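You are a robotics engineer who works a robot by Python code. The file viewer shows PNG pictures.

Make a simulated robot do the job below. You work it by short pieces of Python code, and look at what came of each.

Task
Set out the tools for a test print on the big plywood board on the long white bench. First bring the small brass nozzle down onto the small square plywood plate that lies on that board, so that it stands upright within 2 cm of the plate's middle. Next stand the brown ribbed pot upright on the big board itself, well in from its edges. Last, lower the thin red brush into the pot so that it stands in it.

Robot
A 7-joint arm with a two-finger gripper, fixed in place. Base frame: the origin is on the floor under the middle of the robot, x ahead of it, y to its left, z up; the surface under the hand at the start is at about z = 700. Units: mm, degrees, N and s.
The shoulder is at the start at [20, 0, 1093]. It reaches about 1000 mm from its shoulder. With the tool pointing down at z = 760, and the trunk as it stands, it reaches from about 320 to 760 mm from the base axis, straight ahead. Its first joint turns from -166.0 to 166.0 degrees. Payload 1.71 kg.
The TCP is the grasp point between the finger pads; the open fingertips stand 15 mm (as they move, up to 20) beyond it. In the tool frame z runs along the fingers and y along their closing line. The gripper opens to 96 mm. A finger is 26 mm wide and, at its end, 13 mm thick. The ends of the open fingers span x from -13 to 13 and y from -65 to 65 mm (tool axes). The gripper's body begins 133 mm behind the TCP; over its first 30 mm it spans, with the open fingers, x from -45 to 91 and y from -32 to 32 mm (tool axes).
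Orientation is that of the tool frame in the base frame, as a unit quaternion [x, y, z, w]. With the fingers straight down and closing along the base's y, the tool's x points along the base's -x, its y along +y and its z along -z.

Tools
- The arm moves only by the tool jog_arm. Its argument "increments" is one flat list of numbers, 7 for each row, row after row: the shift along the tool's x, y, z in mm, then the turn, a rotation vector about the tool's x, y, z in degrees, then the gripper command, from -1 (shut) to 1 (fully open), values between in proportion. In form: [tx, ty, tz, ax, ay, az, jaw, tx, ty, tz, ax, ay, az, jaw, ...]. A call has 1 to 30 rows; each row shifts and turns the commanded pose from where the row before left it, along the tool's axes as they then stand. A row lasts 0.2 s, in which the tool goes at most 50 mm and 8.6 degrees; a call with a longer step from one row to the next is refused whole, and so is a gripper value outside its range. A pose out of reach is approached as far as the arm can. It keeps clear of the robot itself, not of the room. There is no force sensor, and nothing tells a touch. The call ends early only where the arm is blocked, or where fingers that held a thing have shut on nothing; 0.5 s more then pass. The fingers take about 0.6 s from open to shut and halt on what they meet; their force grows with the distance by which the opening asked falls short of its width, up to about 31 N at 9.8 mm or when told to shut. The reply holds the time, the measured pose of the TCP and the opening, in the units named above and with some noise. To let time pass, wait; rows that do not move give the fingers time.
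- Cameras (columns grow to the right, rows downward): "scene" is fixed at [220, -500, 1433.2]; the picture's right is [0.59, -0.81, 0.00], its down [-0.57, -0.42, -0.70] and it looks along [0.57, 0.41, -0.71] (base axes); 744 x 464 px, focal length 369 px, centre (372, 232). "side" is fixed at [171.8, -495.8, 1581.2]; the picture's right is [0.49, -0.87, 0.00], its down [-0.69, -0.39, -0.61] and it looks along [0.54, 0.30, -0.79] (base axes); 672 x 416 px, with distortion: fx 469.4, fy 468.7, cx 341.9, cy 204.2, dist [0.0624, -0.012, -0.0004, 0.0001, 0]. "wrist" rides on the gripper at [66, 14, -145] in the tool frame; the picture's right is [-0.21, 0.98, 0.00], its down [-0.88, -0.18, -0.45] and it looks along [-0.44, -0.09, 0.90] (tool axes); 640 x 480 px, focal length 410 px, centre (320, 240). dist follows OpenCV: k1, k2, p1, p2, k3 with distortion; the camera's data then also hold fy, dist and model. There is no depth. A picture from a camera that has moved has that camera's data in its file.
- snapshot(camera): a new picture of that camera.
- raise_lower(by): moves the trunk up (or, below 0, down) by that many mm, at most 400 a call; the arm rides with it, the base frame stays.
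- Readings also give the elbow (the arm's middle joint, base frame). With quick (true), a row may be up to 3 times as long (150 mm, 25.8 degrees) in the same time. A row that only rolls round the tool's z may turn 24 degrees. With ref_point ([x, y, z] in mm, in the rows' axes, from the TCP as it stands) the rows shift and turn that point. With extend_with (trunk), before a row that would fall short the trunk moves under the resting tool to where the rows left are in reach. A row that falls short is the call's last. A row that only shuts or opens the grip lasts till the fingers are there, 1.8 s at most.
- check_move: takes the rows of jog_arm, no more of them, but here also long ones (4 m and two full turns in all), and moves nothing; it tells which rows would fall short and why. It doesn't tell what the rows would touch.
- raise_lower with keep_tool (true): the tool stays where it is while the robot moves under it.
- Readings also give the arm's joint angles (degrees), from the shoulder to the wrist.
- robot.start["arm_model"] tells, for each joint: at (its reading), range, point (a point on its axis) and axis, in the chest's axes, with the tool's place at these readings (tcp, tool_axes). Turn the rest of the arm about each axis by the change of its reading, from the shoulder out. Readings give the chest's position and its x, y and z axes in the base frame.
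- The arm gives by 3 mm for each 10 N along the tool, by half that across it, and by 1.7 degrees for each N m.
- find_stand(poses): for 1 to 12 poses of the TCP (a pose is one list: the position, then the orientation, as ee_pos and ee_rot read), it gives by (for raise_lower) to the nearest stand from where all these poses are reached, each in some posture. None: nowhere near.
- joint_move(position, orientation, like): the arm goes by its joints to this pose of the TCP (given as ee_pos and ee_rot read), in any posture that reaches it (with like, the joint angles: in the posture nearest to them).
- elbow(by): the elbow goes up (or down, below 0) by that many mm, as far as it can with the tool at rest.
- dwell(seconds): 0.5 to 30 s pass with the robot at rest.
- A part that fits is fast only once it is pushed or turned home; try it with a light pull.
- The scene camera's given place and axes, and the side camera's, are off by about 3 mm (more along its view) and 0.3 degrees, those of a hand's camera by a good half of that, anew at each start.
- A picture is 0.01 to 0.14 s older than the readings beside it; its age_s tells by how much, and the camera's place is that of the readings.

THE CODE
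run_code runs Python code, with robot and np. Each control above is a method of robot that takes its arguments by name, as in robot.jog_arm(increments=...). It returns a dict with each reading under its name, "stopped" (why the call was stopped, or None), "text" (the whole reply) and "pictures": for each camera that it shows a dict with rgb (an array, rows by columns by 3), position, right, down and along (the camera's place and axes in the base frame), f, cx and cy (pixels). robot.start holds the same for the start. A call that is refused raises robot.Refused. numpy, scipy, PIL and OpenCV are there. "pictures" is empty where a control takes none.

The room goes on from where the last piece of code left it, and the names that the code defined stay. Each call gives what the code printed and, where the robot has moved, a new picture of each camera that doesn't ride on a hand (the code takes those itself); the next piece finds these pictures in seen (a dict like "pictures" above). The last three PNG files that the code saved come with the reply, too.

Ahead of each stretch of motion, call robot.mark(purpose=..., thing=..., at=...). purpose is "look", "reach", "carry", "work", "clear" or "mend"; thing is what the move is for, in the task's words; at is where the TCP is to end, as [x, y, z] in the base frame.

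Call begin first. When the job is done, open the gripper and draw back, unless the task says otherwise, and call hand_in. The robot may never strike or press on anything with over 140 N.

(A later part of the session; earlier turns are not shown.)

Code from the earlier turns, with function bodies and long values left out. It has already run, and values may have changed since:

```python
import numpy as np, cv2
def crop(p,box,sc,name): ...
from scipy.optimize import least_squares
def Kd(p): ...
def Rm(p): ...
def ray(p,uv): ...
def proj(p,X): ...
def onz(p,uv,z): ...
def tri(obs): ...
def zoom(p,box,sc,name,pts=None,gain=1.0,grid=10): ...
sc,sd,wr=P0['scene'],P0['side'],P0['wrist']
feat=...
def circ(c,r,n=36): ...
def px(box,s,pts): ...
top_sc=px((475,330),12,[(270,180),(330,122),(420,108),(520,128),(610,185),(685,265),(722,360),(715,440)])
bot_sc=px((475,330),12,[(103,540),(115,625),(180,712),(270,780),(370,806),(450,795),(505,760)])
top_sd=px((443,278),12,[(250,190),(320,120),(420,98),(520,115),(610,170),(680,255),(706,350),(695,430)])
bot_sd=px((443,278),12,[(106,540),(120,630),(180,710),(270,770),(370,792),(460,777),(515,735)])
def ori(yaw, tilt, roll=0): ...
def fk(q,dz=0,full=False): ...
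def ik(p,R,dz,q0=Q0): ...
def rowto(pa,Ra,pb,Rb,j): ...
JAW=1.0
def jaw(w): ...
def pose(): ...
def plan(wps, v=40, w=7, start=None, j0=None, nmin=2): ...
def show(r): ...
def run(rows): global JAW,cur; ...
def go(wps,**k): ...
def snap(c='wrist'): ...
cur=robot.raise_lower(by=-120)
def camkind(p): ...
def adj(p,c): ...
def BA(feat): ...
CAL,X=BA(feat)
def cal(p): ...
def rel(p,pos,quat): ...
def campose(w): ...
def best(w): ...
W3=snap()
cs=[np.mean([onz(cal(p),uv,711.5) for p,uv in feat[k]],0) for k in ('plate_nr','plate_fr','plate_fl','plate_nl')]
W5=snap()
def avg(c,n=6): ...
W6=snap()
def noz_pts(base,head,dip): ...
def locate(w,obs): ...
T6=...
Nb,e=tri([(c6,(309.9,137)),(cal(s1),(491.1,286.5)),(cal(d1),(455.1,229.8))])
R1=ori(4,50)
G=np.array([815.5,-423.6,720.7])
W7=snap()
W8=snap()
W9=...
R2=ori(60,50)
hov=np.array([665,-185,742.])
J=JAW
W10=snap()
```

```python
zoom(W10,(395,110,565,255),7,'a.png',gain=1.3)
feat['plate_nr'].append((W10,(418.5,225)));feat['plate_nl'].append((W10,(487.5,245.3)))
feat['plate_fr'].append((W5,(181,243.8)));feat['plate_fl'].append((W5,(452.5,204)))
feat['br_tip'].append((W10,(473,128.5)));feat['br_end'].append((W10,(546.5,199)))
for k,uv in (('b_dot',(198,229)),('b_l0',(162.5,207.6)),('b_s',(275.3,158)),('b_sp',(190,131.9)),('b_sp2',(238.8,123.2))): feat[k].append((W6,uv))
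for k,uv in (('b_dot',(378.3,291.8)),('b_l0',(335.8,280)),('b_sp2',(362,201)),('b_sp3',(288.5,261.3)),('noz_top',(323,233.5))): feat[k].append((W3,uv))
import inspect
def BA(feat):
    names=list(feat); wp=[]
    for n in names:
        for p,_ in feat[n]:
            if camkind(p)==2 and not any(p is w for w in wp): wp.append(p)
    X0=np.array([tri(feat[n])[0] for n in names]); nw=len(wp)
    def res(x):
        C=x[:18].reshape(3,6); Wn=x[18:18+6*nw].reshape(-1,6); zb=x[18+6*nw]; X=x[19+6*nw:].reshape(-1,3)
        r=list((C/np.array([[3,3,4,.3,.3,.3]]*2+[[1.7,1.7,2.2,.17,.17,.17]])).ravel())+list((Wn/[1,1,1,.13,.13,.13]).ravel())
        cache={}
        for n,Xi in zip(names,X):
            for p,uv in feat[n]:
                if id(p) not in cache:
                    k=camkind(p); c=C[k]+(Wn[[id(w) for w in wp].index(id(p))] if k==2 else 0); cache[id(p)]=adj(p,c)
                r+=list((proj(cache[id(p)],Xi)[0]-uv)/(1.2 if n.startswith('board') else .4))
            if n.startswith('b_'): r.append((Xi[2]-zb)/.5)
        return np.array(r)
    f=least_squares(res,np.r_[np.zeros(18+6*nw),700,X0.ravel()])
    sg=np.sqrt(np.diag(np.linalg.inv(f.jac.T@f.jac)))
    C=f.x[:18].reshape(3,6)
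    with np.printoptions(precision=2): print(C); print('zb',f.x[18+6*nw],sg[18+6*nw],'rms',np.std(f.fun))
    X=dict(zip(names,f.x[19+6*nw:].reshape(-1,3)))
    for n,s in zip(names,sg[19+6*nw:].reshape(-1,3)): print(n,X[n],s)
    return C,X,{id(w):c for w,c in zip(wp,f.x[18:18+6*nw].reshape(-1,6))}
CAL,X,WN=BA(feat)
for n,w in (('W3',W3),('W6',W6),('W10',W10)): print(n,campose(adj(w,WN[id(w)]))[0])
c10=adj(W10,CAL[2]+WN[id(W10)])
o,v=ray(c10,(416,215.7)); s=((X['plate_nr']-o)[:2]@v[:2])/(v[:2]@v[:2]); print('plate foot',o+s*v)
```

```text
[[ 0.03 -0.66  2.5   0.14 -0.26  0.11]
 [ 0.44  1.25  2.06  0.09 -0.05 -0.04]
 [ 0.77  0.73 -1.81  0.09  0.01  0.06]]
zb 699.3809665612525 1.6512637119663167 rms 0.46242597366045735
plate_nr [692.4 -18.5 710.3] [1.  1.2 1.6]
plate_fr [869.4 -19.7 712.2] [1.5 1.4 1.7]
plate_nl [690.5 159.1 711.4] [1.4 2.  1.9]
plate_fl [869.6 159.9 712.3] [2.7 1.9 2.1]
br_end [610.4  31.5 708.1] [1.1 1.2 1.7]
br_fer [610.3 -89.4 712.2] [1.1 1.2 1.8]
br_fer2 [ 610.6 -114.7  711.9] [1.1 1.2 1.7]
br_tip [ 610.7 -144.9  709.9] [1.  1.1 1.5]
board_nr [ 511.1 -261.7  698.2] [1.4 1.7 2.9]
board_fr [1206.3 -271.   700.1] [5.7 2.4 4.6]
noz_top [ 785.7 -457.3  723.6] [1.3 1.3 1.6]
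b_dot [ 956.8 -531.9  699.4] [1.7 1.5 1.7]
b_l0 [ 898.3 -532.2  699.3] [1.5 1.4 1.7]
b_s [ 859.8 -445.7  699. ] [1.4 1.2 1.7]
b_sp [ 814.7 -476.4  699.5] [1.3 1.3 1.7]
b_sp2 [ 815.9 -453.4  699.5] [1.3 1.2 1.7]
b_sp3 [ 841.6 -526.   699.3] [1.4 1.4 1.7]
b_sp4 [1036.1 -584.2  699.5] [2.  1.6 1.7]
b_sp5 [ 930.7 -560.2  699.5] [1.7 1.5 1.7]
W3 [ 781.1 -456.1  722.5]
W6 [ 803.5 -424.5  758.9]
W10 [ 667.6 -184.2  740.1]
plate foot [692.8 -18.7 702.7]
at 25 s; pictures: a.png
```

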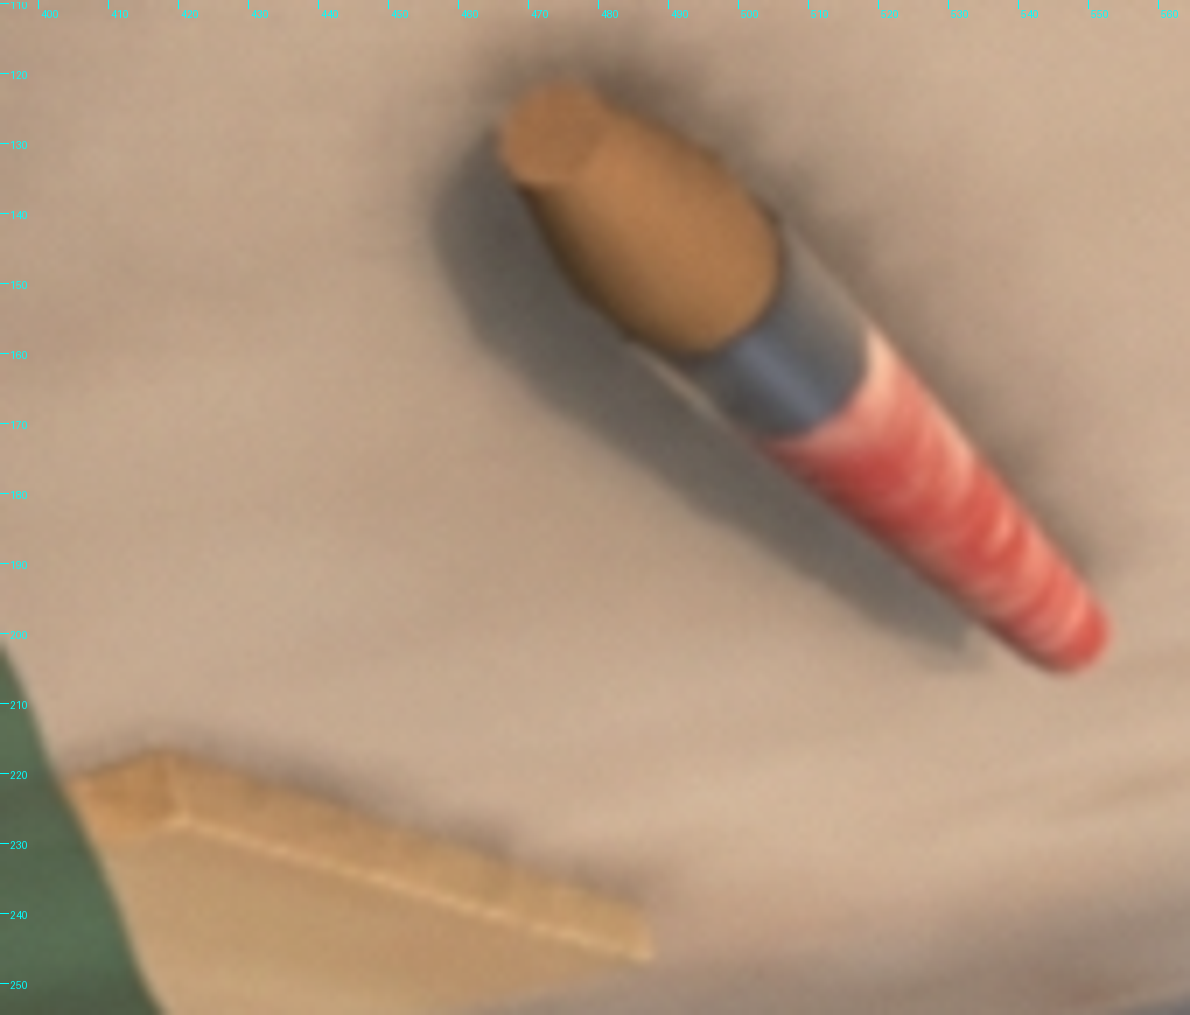

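```python
p,R=best(W10)
rows,_=plan([([p[0],p[1],726.3],R2,JAW)],v=8,start=(p,R))
run(rows+[[0]*6+[JAW],[0]*6+[jaw(28)],[0]*6+[jaw(46)]])
W11=snap(); zoom(W11,(200,130,440,310),4,'a.png',gain=1.5)
p,R=best(W11); print(p)
h=np.array([.5,.866,0]); NB=np.array([p[0],p[1],714.8])+4.3*h
R3=ori(62,-38); pre=NB-R3.apply([0,0,15])+[0,0,22]
rows,_=plan([(p+[0,0,26],ori(60,42),jaw(46)),(pre+[0,0,8],ori(62,-28),jaw(46)),(pre,R3,jaw(46))],start=(p,R))
c=robot.check_move(increments=[float(x) for r in rows for x in r]); print(c)
```

```text
{'stopped': None, 'time': 26.7, 'ee_pos': [665.7, -184.5, 728.1], 'ee_rot': [-0.453, 0.785, 0.208, 0.367], 'gripper_width': 46.0, 'joint angles': [63.1, 81.1, 63.7, 73.0, -16.7, 49.3, -87.3], 'chest position': [16.0, 0.0, 972.3]}
[ 666.1 -184.2  727.8]
{'stopped': None, 'text': 'every row is in reach', 'every row is in reach': '', 'pictures': {}}
at 27 s; pictures: scene, side, a.png
```

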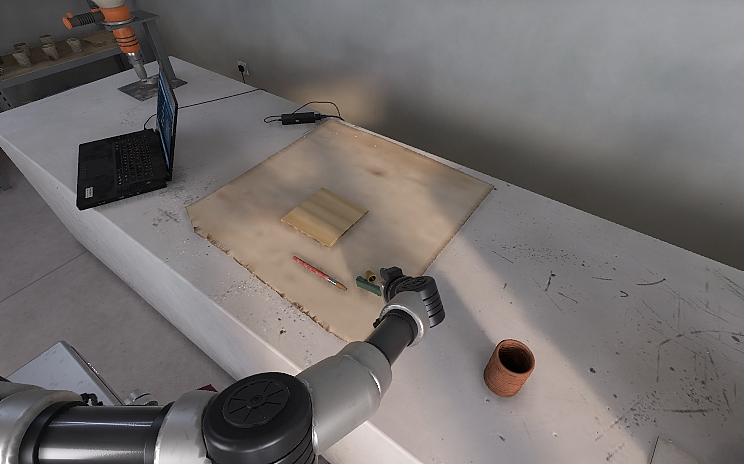

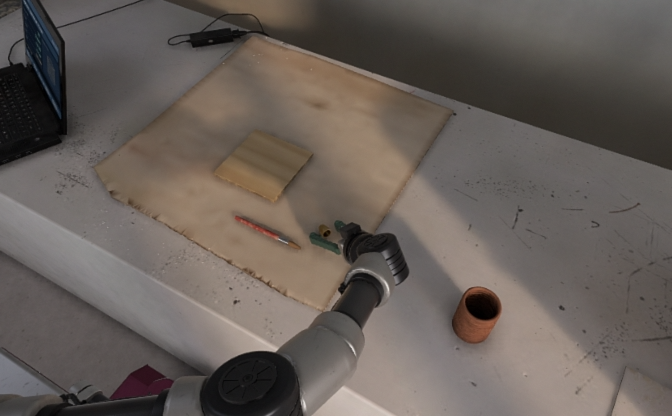

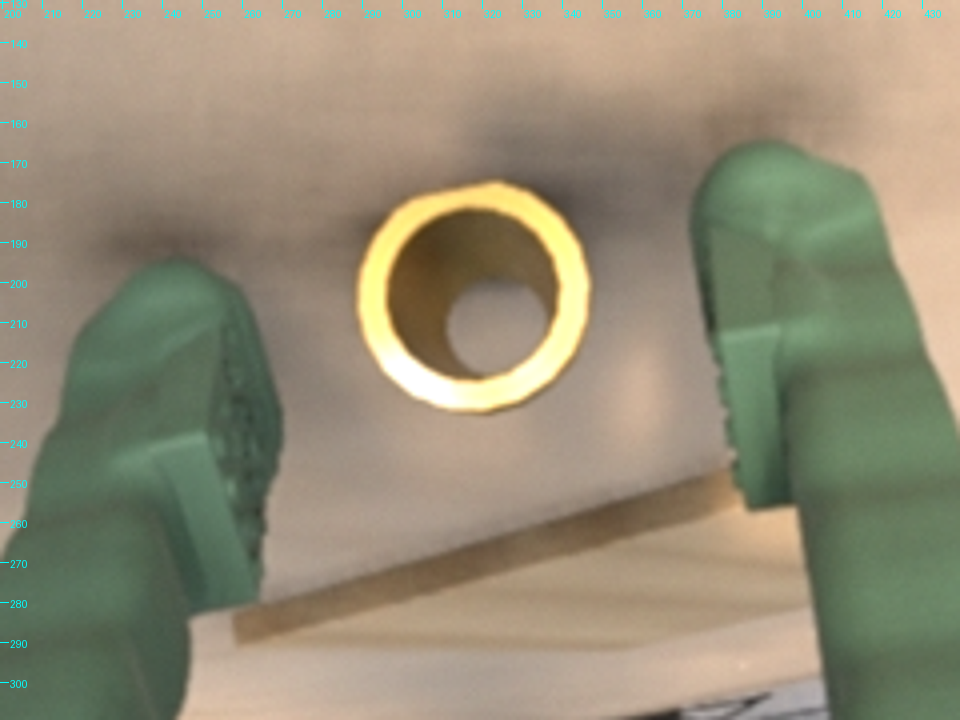

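```python
robot.mark(purpose='mend',thing='small brass nozzle',at=[float(x) for x in pre-[0,0,21]])
run(rows); print(cur['elbow'],pre)
W12=snap(); print(campose(W12)[0])
zoom(W12,(200,100,440,300),4,'a.png',gain=1.4,pts=proj(cal(W12),noz_pts(NB,61,9)))
zoom(seen['side'],(305,210,345,250),18,'b.png',gain=1.5,grid=5,pts=proj(cal(seen['side']),noz_pts(NB,61,9)))
zoom(seen['scene'],(350,255,390,295),18,'c.png',gain=1.3,grid=5,pts=proj(cal(seen['scene']),noz_pts(NB,61,9)))
```

```text
{'stopped': None, 'time': 30.6, 'ee_pos': [672.1, -172.5, 746.5], 'ee_rot': [-0.488, 0.809, -0.167, -0.281], 'gripper_width': 46.0, 'joint angles': [8.7, 70.6, 17.1, 46.2, -49.1, 87.6, -49.5], 'chest position': [16.2, 0.1, 972.3]}
[408.3, -46.2, 1072.5] [ 672.5 -172.4  748.6]
[ 672.2 -172.1  746.1]
at 31 s; pictures: scene, side, a.png, b.png, c.png
```

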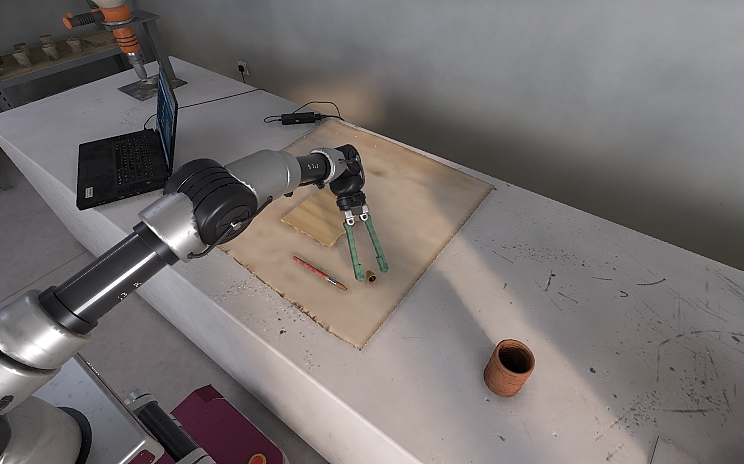

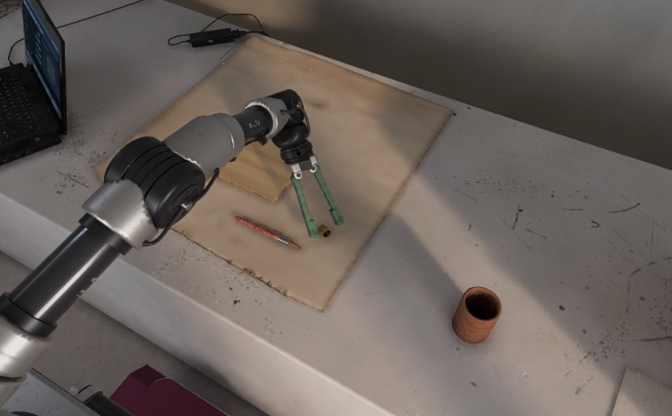

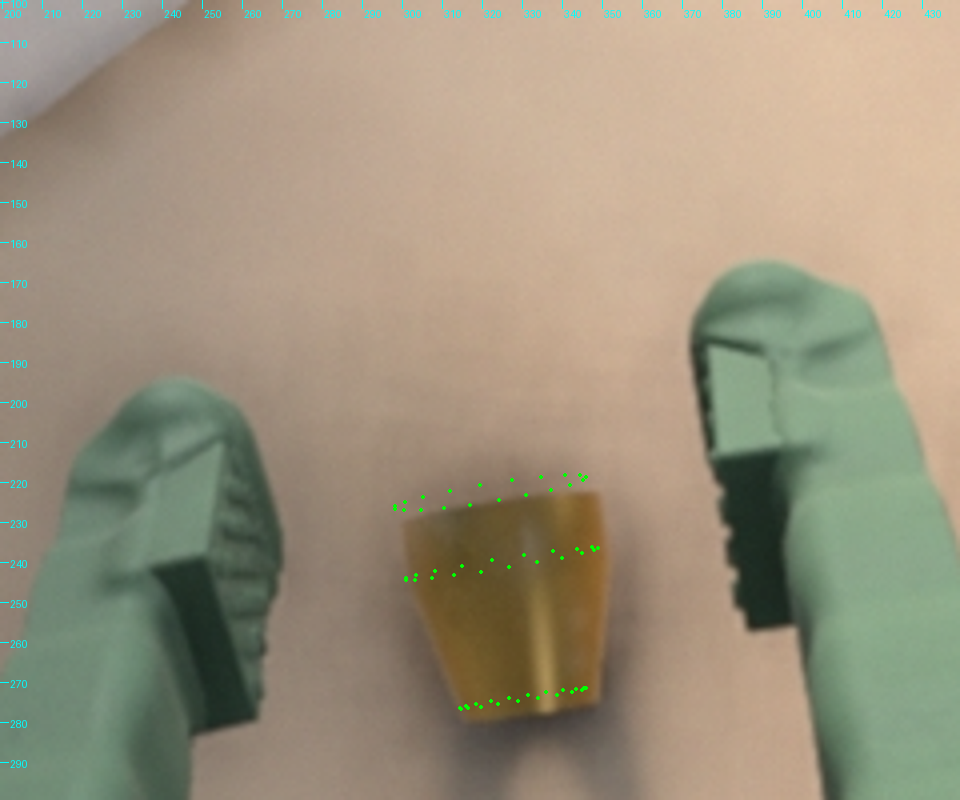

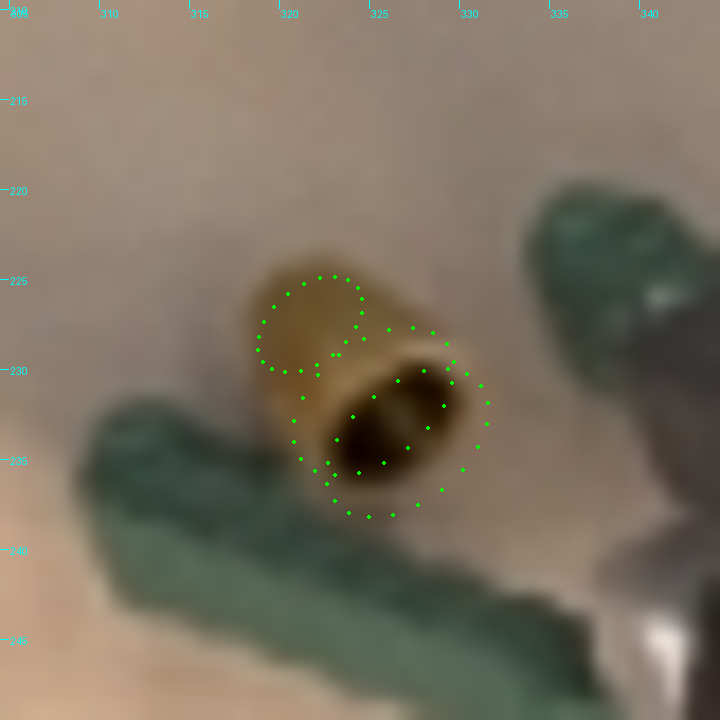

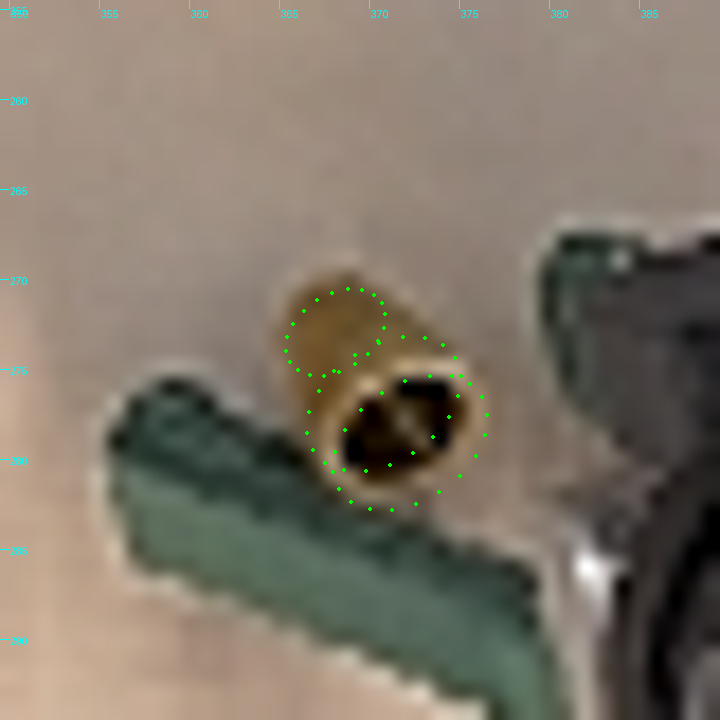

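```python
c12=cal(W12); NB=onz(c12,(324.5,225.3),716); NT=onz(c12,(331.5,277.7),712); d=NT-NB
print(NB,np.linalg.norm(d),np.degrees(np.arctan2(d[1],d[0])),49.3/410.4*((NB-c12['position'])@c12['along']))
print(tri([(c12,(324.5,225.3)),(cal(W11),(317.8,202.7)),(cal(sc),(371.8,278.2)),(cal(sd),(326.3,233))]))
hd=np.degrees(np.arctan2(d[1],d[0])); R3=ori(hd,-39); h=np.array([np.cos(np.radians(hd)),np.sin(np.radians(hd)),0])
zT=728.8; zc=16.5; xc=(zT-716-zc*np.cos(np.radians(39)))/np.sin(np.radians(39)); print('xc',xc)
G=NB-R3.apply([-xc,0,zc]); print(G)
go([(G,R3,jaw(36))],v=10,start=best(W12))
W13=snap(); print(campose(W13)[0])
zoom(W13,(240,150,400,290),6,'a.png',gain=1.4)
```

```text
[ 668.1 -178.5  716. ] 24.726360559819753 59.41512082719035 23.131818295595558
(array([ 668.5, -178.3,  716.2]), [array([-0.6,  0.7]), array([-0.1,  1.2]), array([-0.1,  0.1]), array([0.1, 0.3])])
xc -0.03640175078682734
[ 673.4 -169.5  728.8]
4 rows: every row is in reach
{'stopped': None, 'time': 32.0, 'ee_pos': [674.6, -169.8, 729.1], 'ee_rot': [-0.467, 0.818, -0.164, -0.291], 'gripper_width': 35.1, 'joint angles': [7.5, 75.1, 16.5, 39.4, -48.4, 90.8, -49.1], 'chest position': [16.2, 0.1, 972.3]}
err [ 1.2 -0.3  0.3] [ 0.1  0.2 -0. ]
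[ 673.7 -169.5  729.8]
at 32 s; pictures: scene, side, a.png
```

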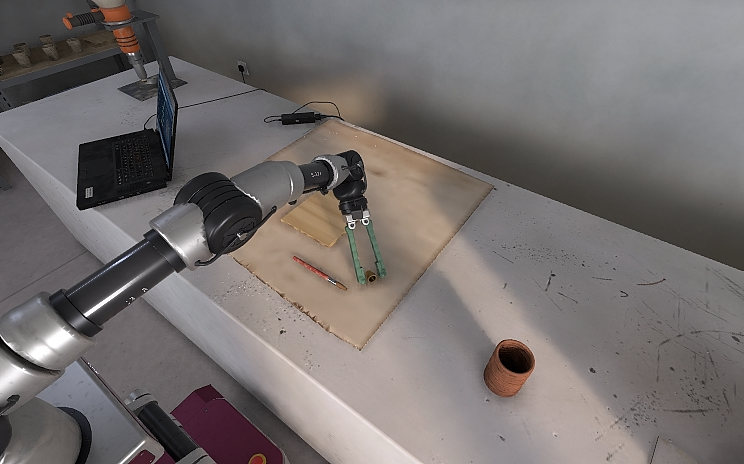

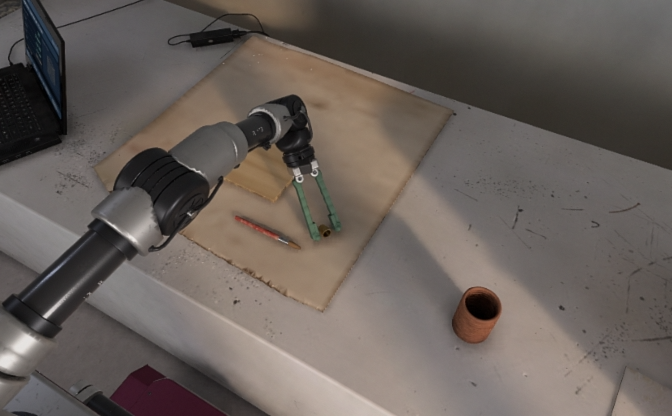

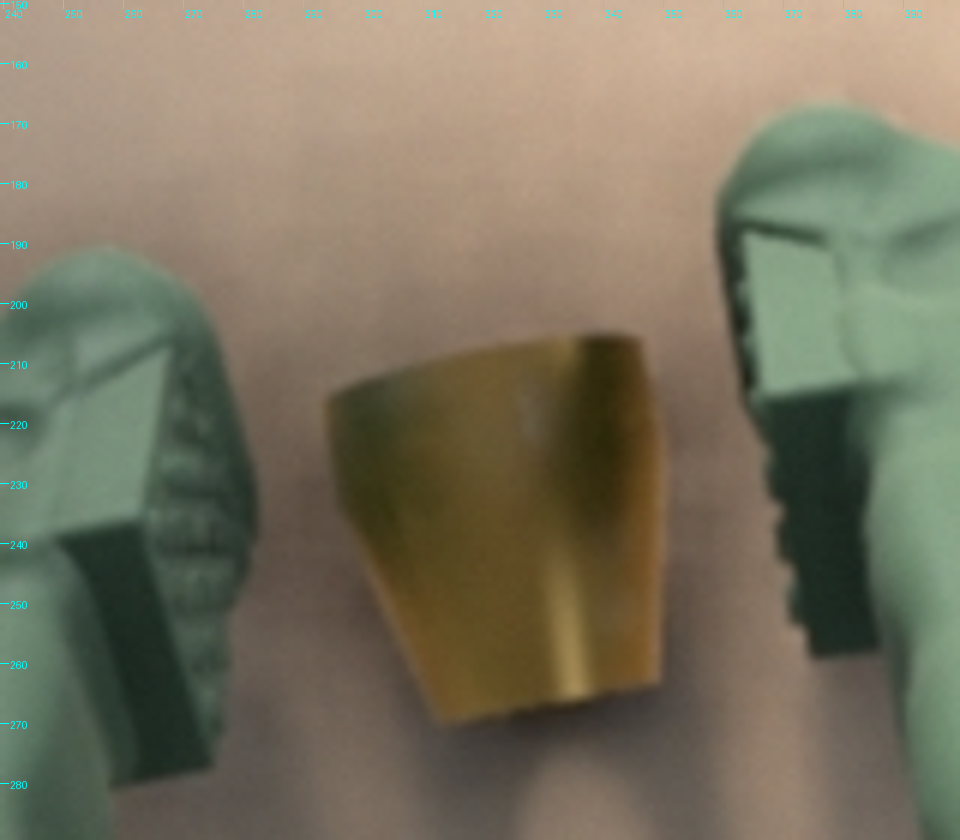

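```python
run([[0]*6+[jaw(27)],[0]*6+[jaw(17.5)],[0]*6+[jaw(17.5)]])
W14=snap(); zoom(W14,(240,150,400,290),5,'a.png',gain=1.5)
if cur['gripper_width']>19:
    p,R=best(W14); print(p)
    go([(p+[0,0,10],R,JAW)],v=10,start=(p,R))
    W15=snap(); zoom(W15,(240,150,400,290),5,'b.png',gain=1.5); print(campose(W15)[0])
```

```text
{'stopped': None, 'time': 33.2, 'ee_pos': [674.2, -169.4, 729.1], 'ee_rot': [-0.466, 0.819, -0.165, -0.293], 'gripper_width': 22.0, 'joint angles': [7.4, 75.1, 16.3, 39.4, -48.5, 90.9, -48.8], 'chest position': [16.1, 0.1, 972.3]}
[ 674.7 -169.2  729.4]
3 rows: every row is in reach
{'stopped': None, 'time': 34.8, 'ee_pos': [672.4, -170.5, 740.3], 'ee_rot': [-0.466, 0.819, -0.165, -0.293], 'gripper_width': 22.0, 'joint angles': [7.4, 74.0, 16.2, 40.1, -48.3, 91.3, -49.0], 'chest position': [16.0, 0.1, 972.3]}
err [-2.3 -1.3  0.9] [0. 0. 0.]
[ 674.  -170.1  740.1]
at 35 s; pictures: scene, side, a.png, b.png
```

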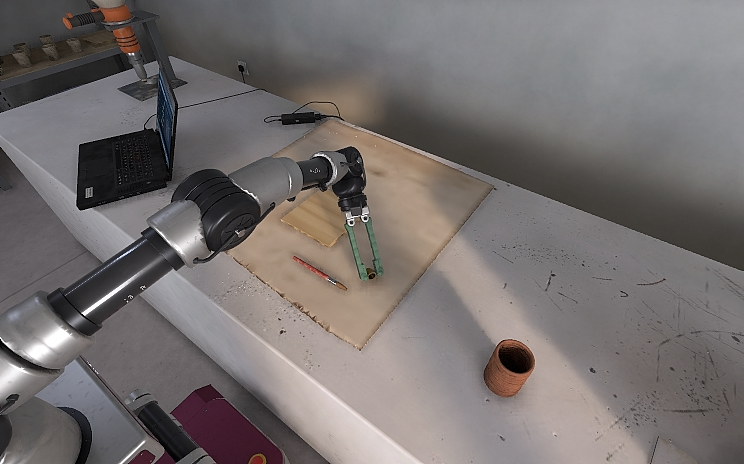

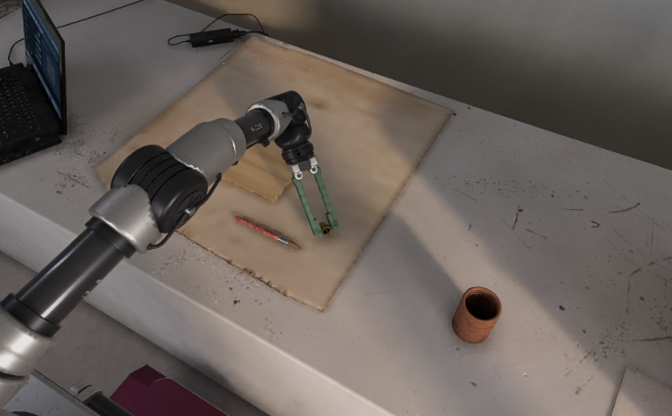

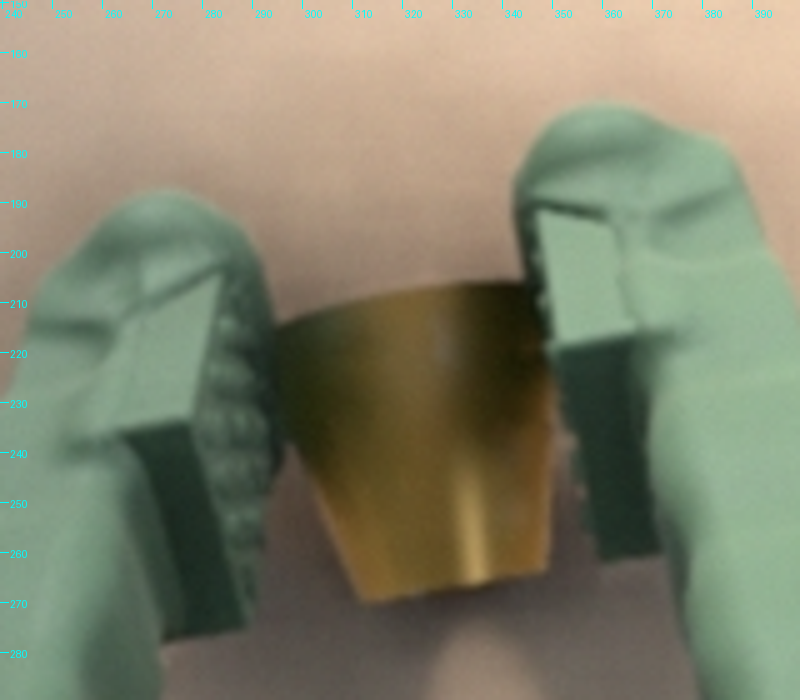

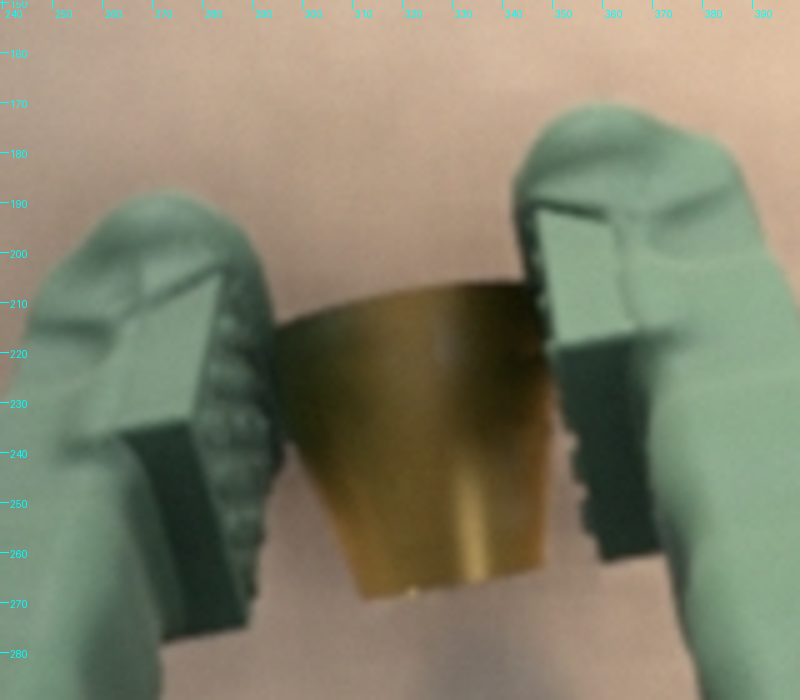

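```python
PC=np.mean([X[k] for k in ('plate_nr','plate_fr','plate_fl','plate_nl')],0); print(PC)
R4=ori(42,60); off=R4.apply([0,0,17.3]); PL=np.array([PC[0]-off[0],PC[1]-off[1],734.]); hov=PL+[0,0,12]
robot.mark(purpose='carry',thing='small brass nozzle',at=PL.tolist())
J=JAW
go([([680,-150,762],ori(58,-29),J),(hov+[-6,-14,12],ori(43,54),J),(hov,R4,J)],w=6.5,start=best(W15))
W16=snap(); print(campose(W16)[0])
zoom(W16,(0,0,640,480),2,'a.png',gain=1.3,grid=20,pts=proj(cal(W16),[X[k] for k in X if k.startswith('plate')]+[PC]))
zoom(W16,(240,150,400,290),5,'b.png',gain=1.5)
```

```text
[780.5  70.2 711.6]
18 rows: every row is in reach
{'stopped': None, 'time': 39.1, 'ee_pos': [767.0, 59.8, 747.3], 'ee_rot': [-0.31, 0.805, 0.183, 0.471], 'gripper_width': 22.0, 'joint angles': [44.5, 79.3, 62.5, 89.7, -27.0, 2.7, -52.5], 'chest position': [16.1, 0.1, 972.2]}
err [-2.3 -0.4  1.3] [ 0.6 -0.4  0.2]
[769.1  60.5 747.5]
at 39 s; pictures: scene, side, a.png, b.png
```

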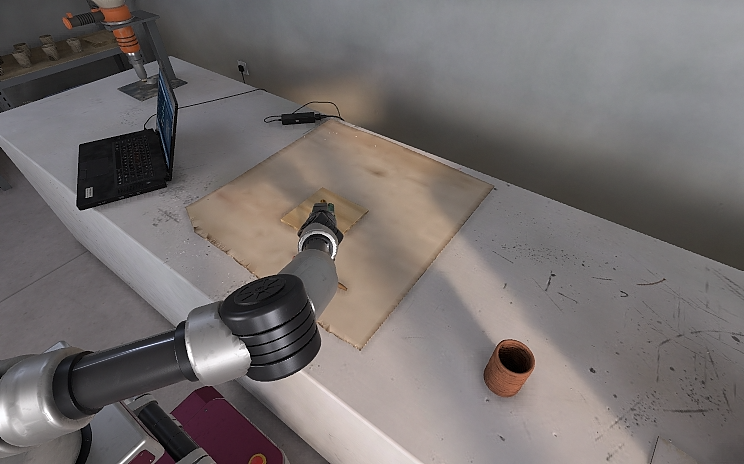

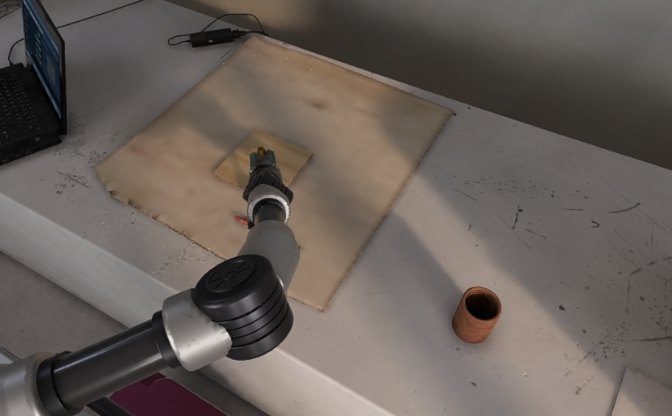

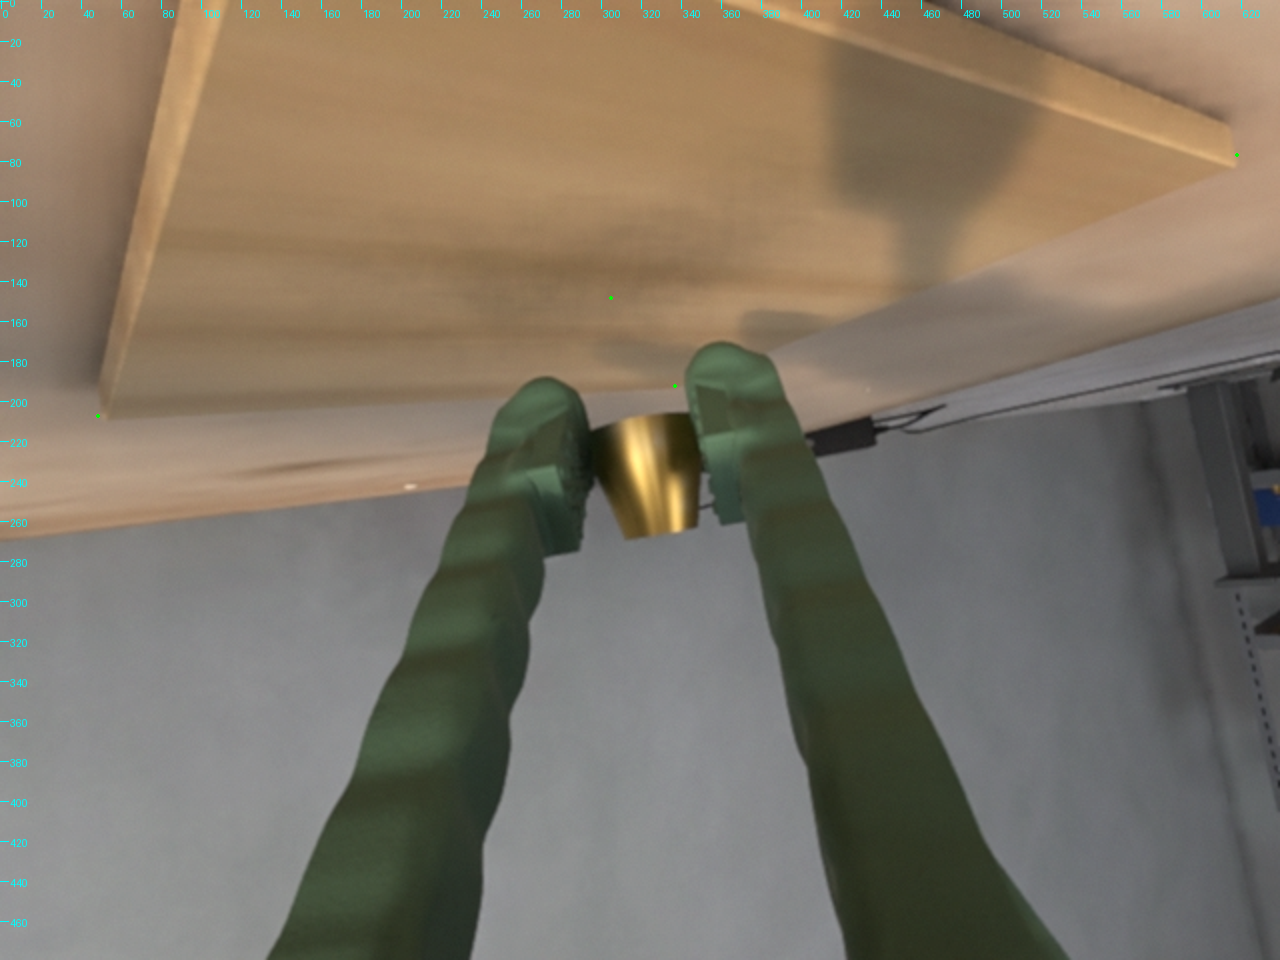

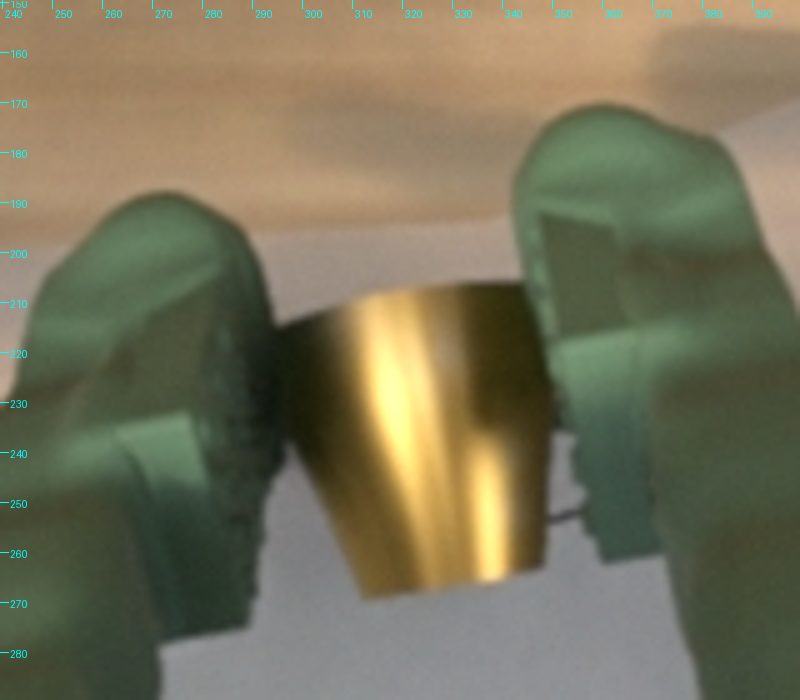

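```python
c16,T16=locate(W16,[(X['plate_fr'],(52,208.5)),(X['plate_nl'],(617.5,82)),(X['plate_fl'],(339,193))]); print(T16[0])
e=tri([(c16,(617.5,82))]+[(cal(p),uv) for p,uv in feat['plate_nl'][:2]]); print(e)
rows,_=plan([([PL[0],PL[1],733.0],R4,JAW)],v=7,start=T16)
run(rows+[[0]*6+[JAW]])
W17=snap(); print(campose(W17)[0]); zoom(W17,(240,150,400,290),5,'a.png',gain=1.5)
```

```text
shift [-0.6 -1.1 -1.6  0.1  0.   0.2] rms 0.8546025962118756
[768.1  59.1 746.6]
(array([690.5, 159. , 711.4]), [array([-0. , -0.2]), array([-0. , -0.2]), array([0. , 0.2])])
{'stopped': None, 'time': 40.8, 'ee_pos': [768.3, 62.6, 734.1], 'ee_rot': [-0.311, 0.808, 0.183, 0.466], 'gripper_width': 22.0, 'joint angles': [43.9, 80.3, 61.8, 88.9, -27.3, 2.6, -52.7], 'chest position': [16.1, 0.1, 972.2]}
[768.   61.  733.2]
at 41 s; pictures: scene, side, a.png
```

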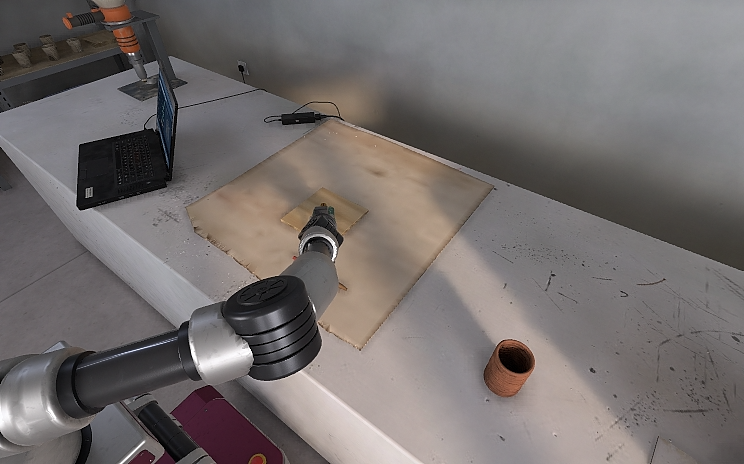

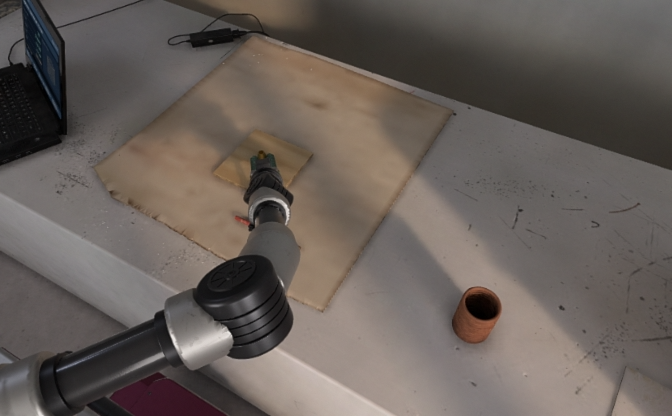

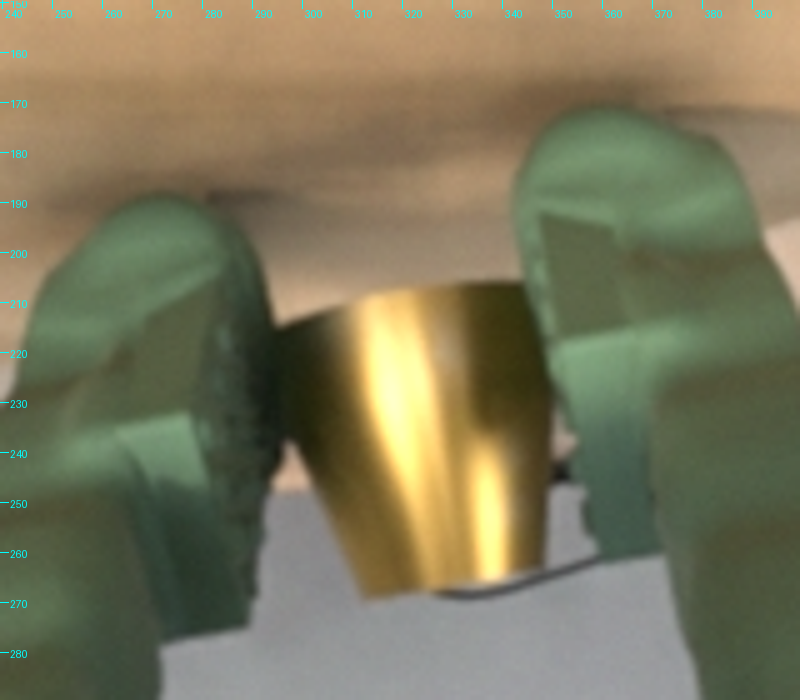

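```python
robot.mark(purpose='clear',thing='small brass nozzle',at=[745.,35.,790.])
run([[0]*6+[jaw(44)]])
W18=snap(); zoom(W18,(220,130,420,290),5,'a.png',gain=1.5)
```

```text
{'stopped': None, 'time': 41.4, 'ee_pos': [768.4, 61.0, 733.8], 'ee_rot': [-0.311, 0.808, 0.182, 0.466], 'gripper_width': 44.0, 'joint angles': [43.8, 80.2, 61.8, 88.8, -27.2, 2.8, -52.6], 'chest position': [16.0, 0.0, 972.2]}
at 41 s; pictures: scene, side, a.png
```

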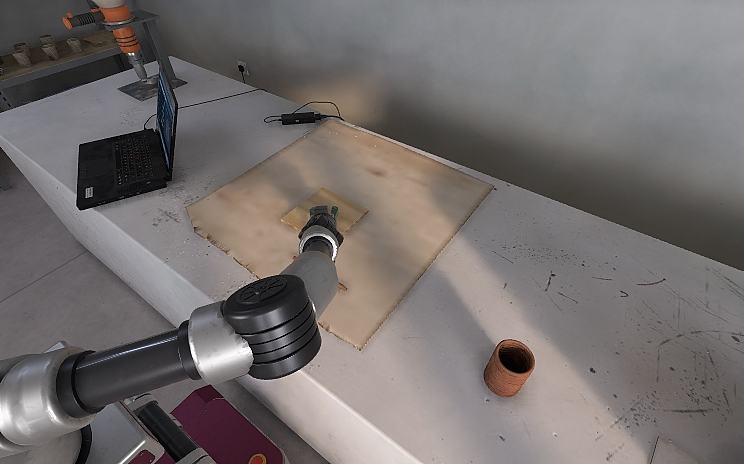

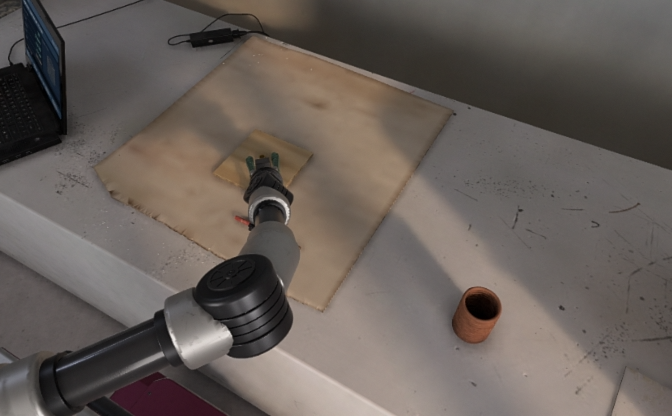

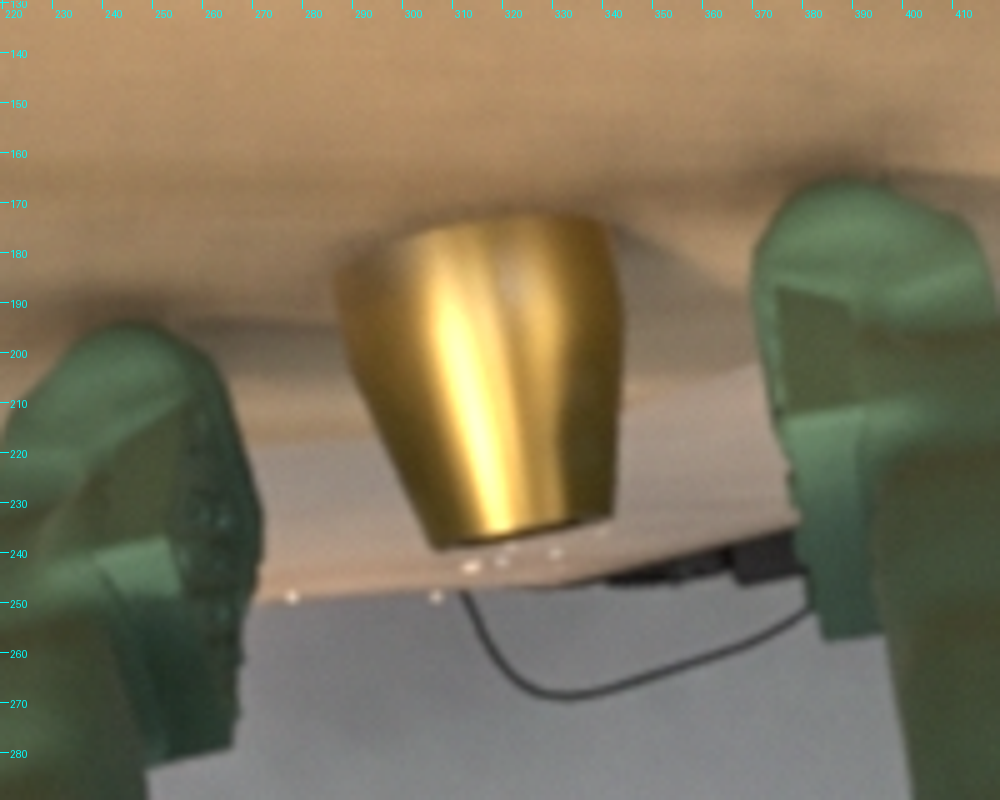

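```python
def res(q):
    x,y,zt,rt,rb=q; r=[]
    for p,t,b in ((sc,top_sc,bot_sc),(sd,top_sd,bot_sd)):
        r+=[np.linalg.norm(onz(cal(p),u,zt)[:2]-[x,y])-rt for u in t]
        r+=[np.linalg.norm(onz(cal(p),u,701)[:2]-[x,y])-rb for u in b]
    return r
f=least_squares(res,[600,-520,790,37,40]); POT=f.x; print(POT,np.std(f.fun))
R5=ori(-36,30); GP=np.array([POT[0],POT[1],765.]); pre=GP-R5.apply([0,0,75])
p,R=best(W18)
rows,ps=plan([(p+[-12,-11,45],ori(41,57),jaw(50)),([690,-170,865],ori(8,40),jaw(80)),(pre+[-2,45,14],ori(-31,31),1),(pre,R5,1)],start=(p,R))
print(len(rows),robot.check_move(increments=[float(x) for r in rows for x in r])['text'])
robot.mark(purpose='reach',thing='brown ribbed pot',at=GP.tolist())
run(rows); print(cur['elbow'],pre)
W19=snap(); print(campose(W19)[0])
pts=np.vstack([circ(POT[:3],POT[3]),circ([POT[0],POT[1],701],POT[4])])
zoom(W19,(140,0,500,310),3,'a.png',gain=1.6,grid=20,pts=proj(cal(W19),pts))
```

```text
[ 628.3 -528.7  795.7   35.3   36.6] 0.47079597925269506
19 every row is in reach
{'stopped': None, 'time': 46.2, 'ee_pos': [595.6, -506.0, 832.4], 'ee_rot': [0.297, 0.919, -0.081, 0.246], 'gripper_width': 95.8, 'joint angles': [47.1, 47.8, 6.7, 75.3, -1.2, 26.7, -7.0], 'chest position': [16.0, 0.0, 972.2]}
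[244.7, -232.1, 1212.8] [ 597.9 -506.7  830. ]
[ 597.4 -507.1  831.5]
at 46 s; pictures: scene, side, a.png
```

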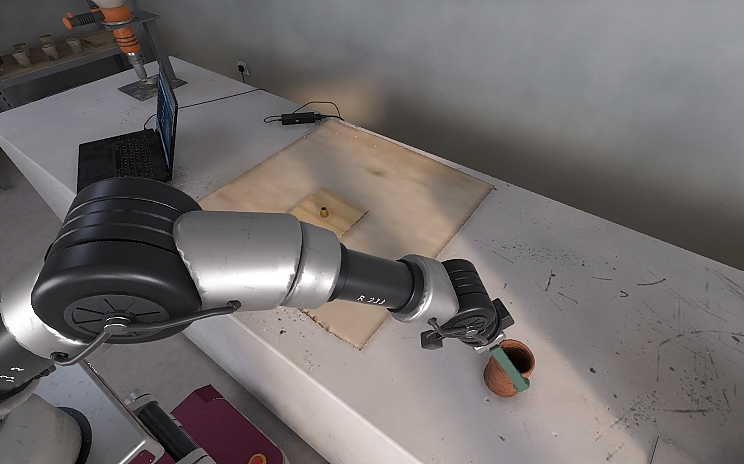

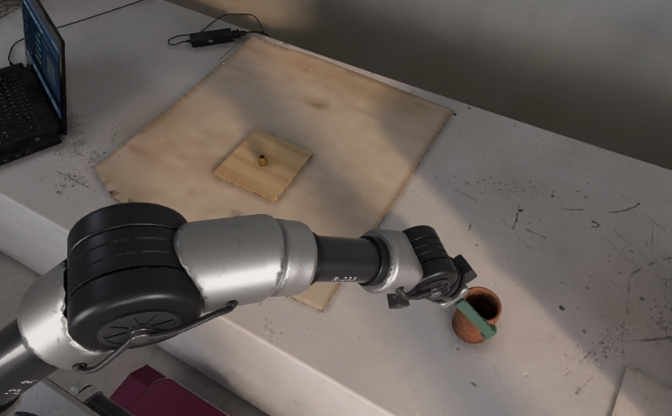

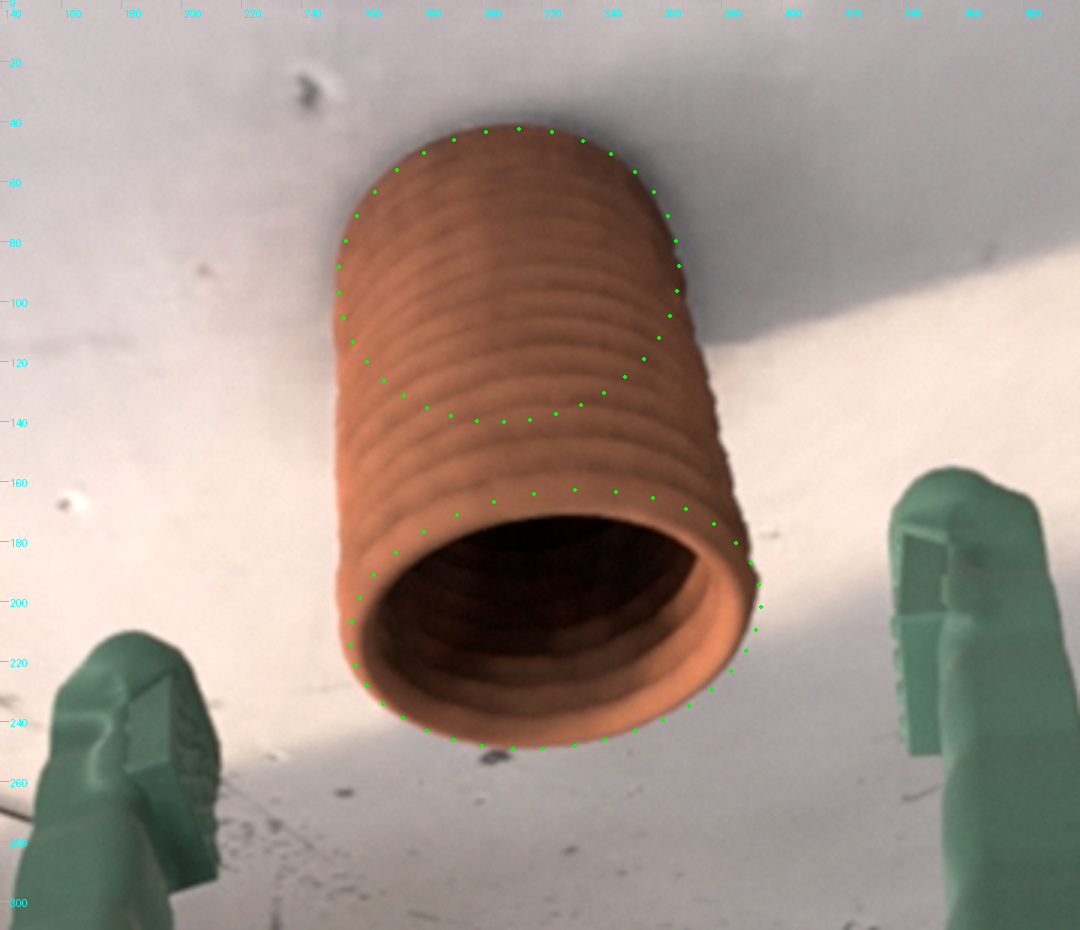

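```python
rows,_=plan([(GP+[0,0,-2],R5,1)],v=22,start=best(W19))
run(rows+[[0]*6+[jaw(76)],[0]*6+[jaw(58)],[0]*6+[jaw(58)]])
W20=snap(); print(campose(W20)[0])
zoom(W20,(140,60,500,370),3,'a.png',gain=1.6,grid=20,pts=proj(cal(W20),pts))
```

```text
{'stopped': None, 'time': 48.6, 'ee_pos': [629.5, -528.3, 762.3], 'ee_rot': [0.301, 0.918, -0.08, 0.246], 'gripper_width': 77.4, 'joint angles': [45.6, 58.9, 5.8, 64.7, -1.3, 26.1, -6.5], 'chest position': [15.8, 0.1, 972.2]}
[ 631. -529.  763.]
at 49 s; pictures: scene, side, a.png
```

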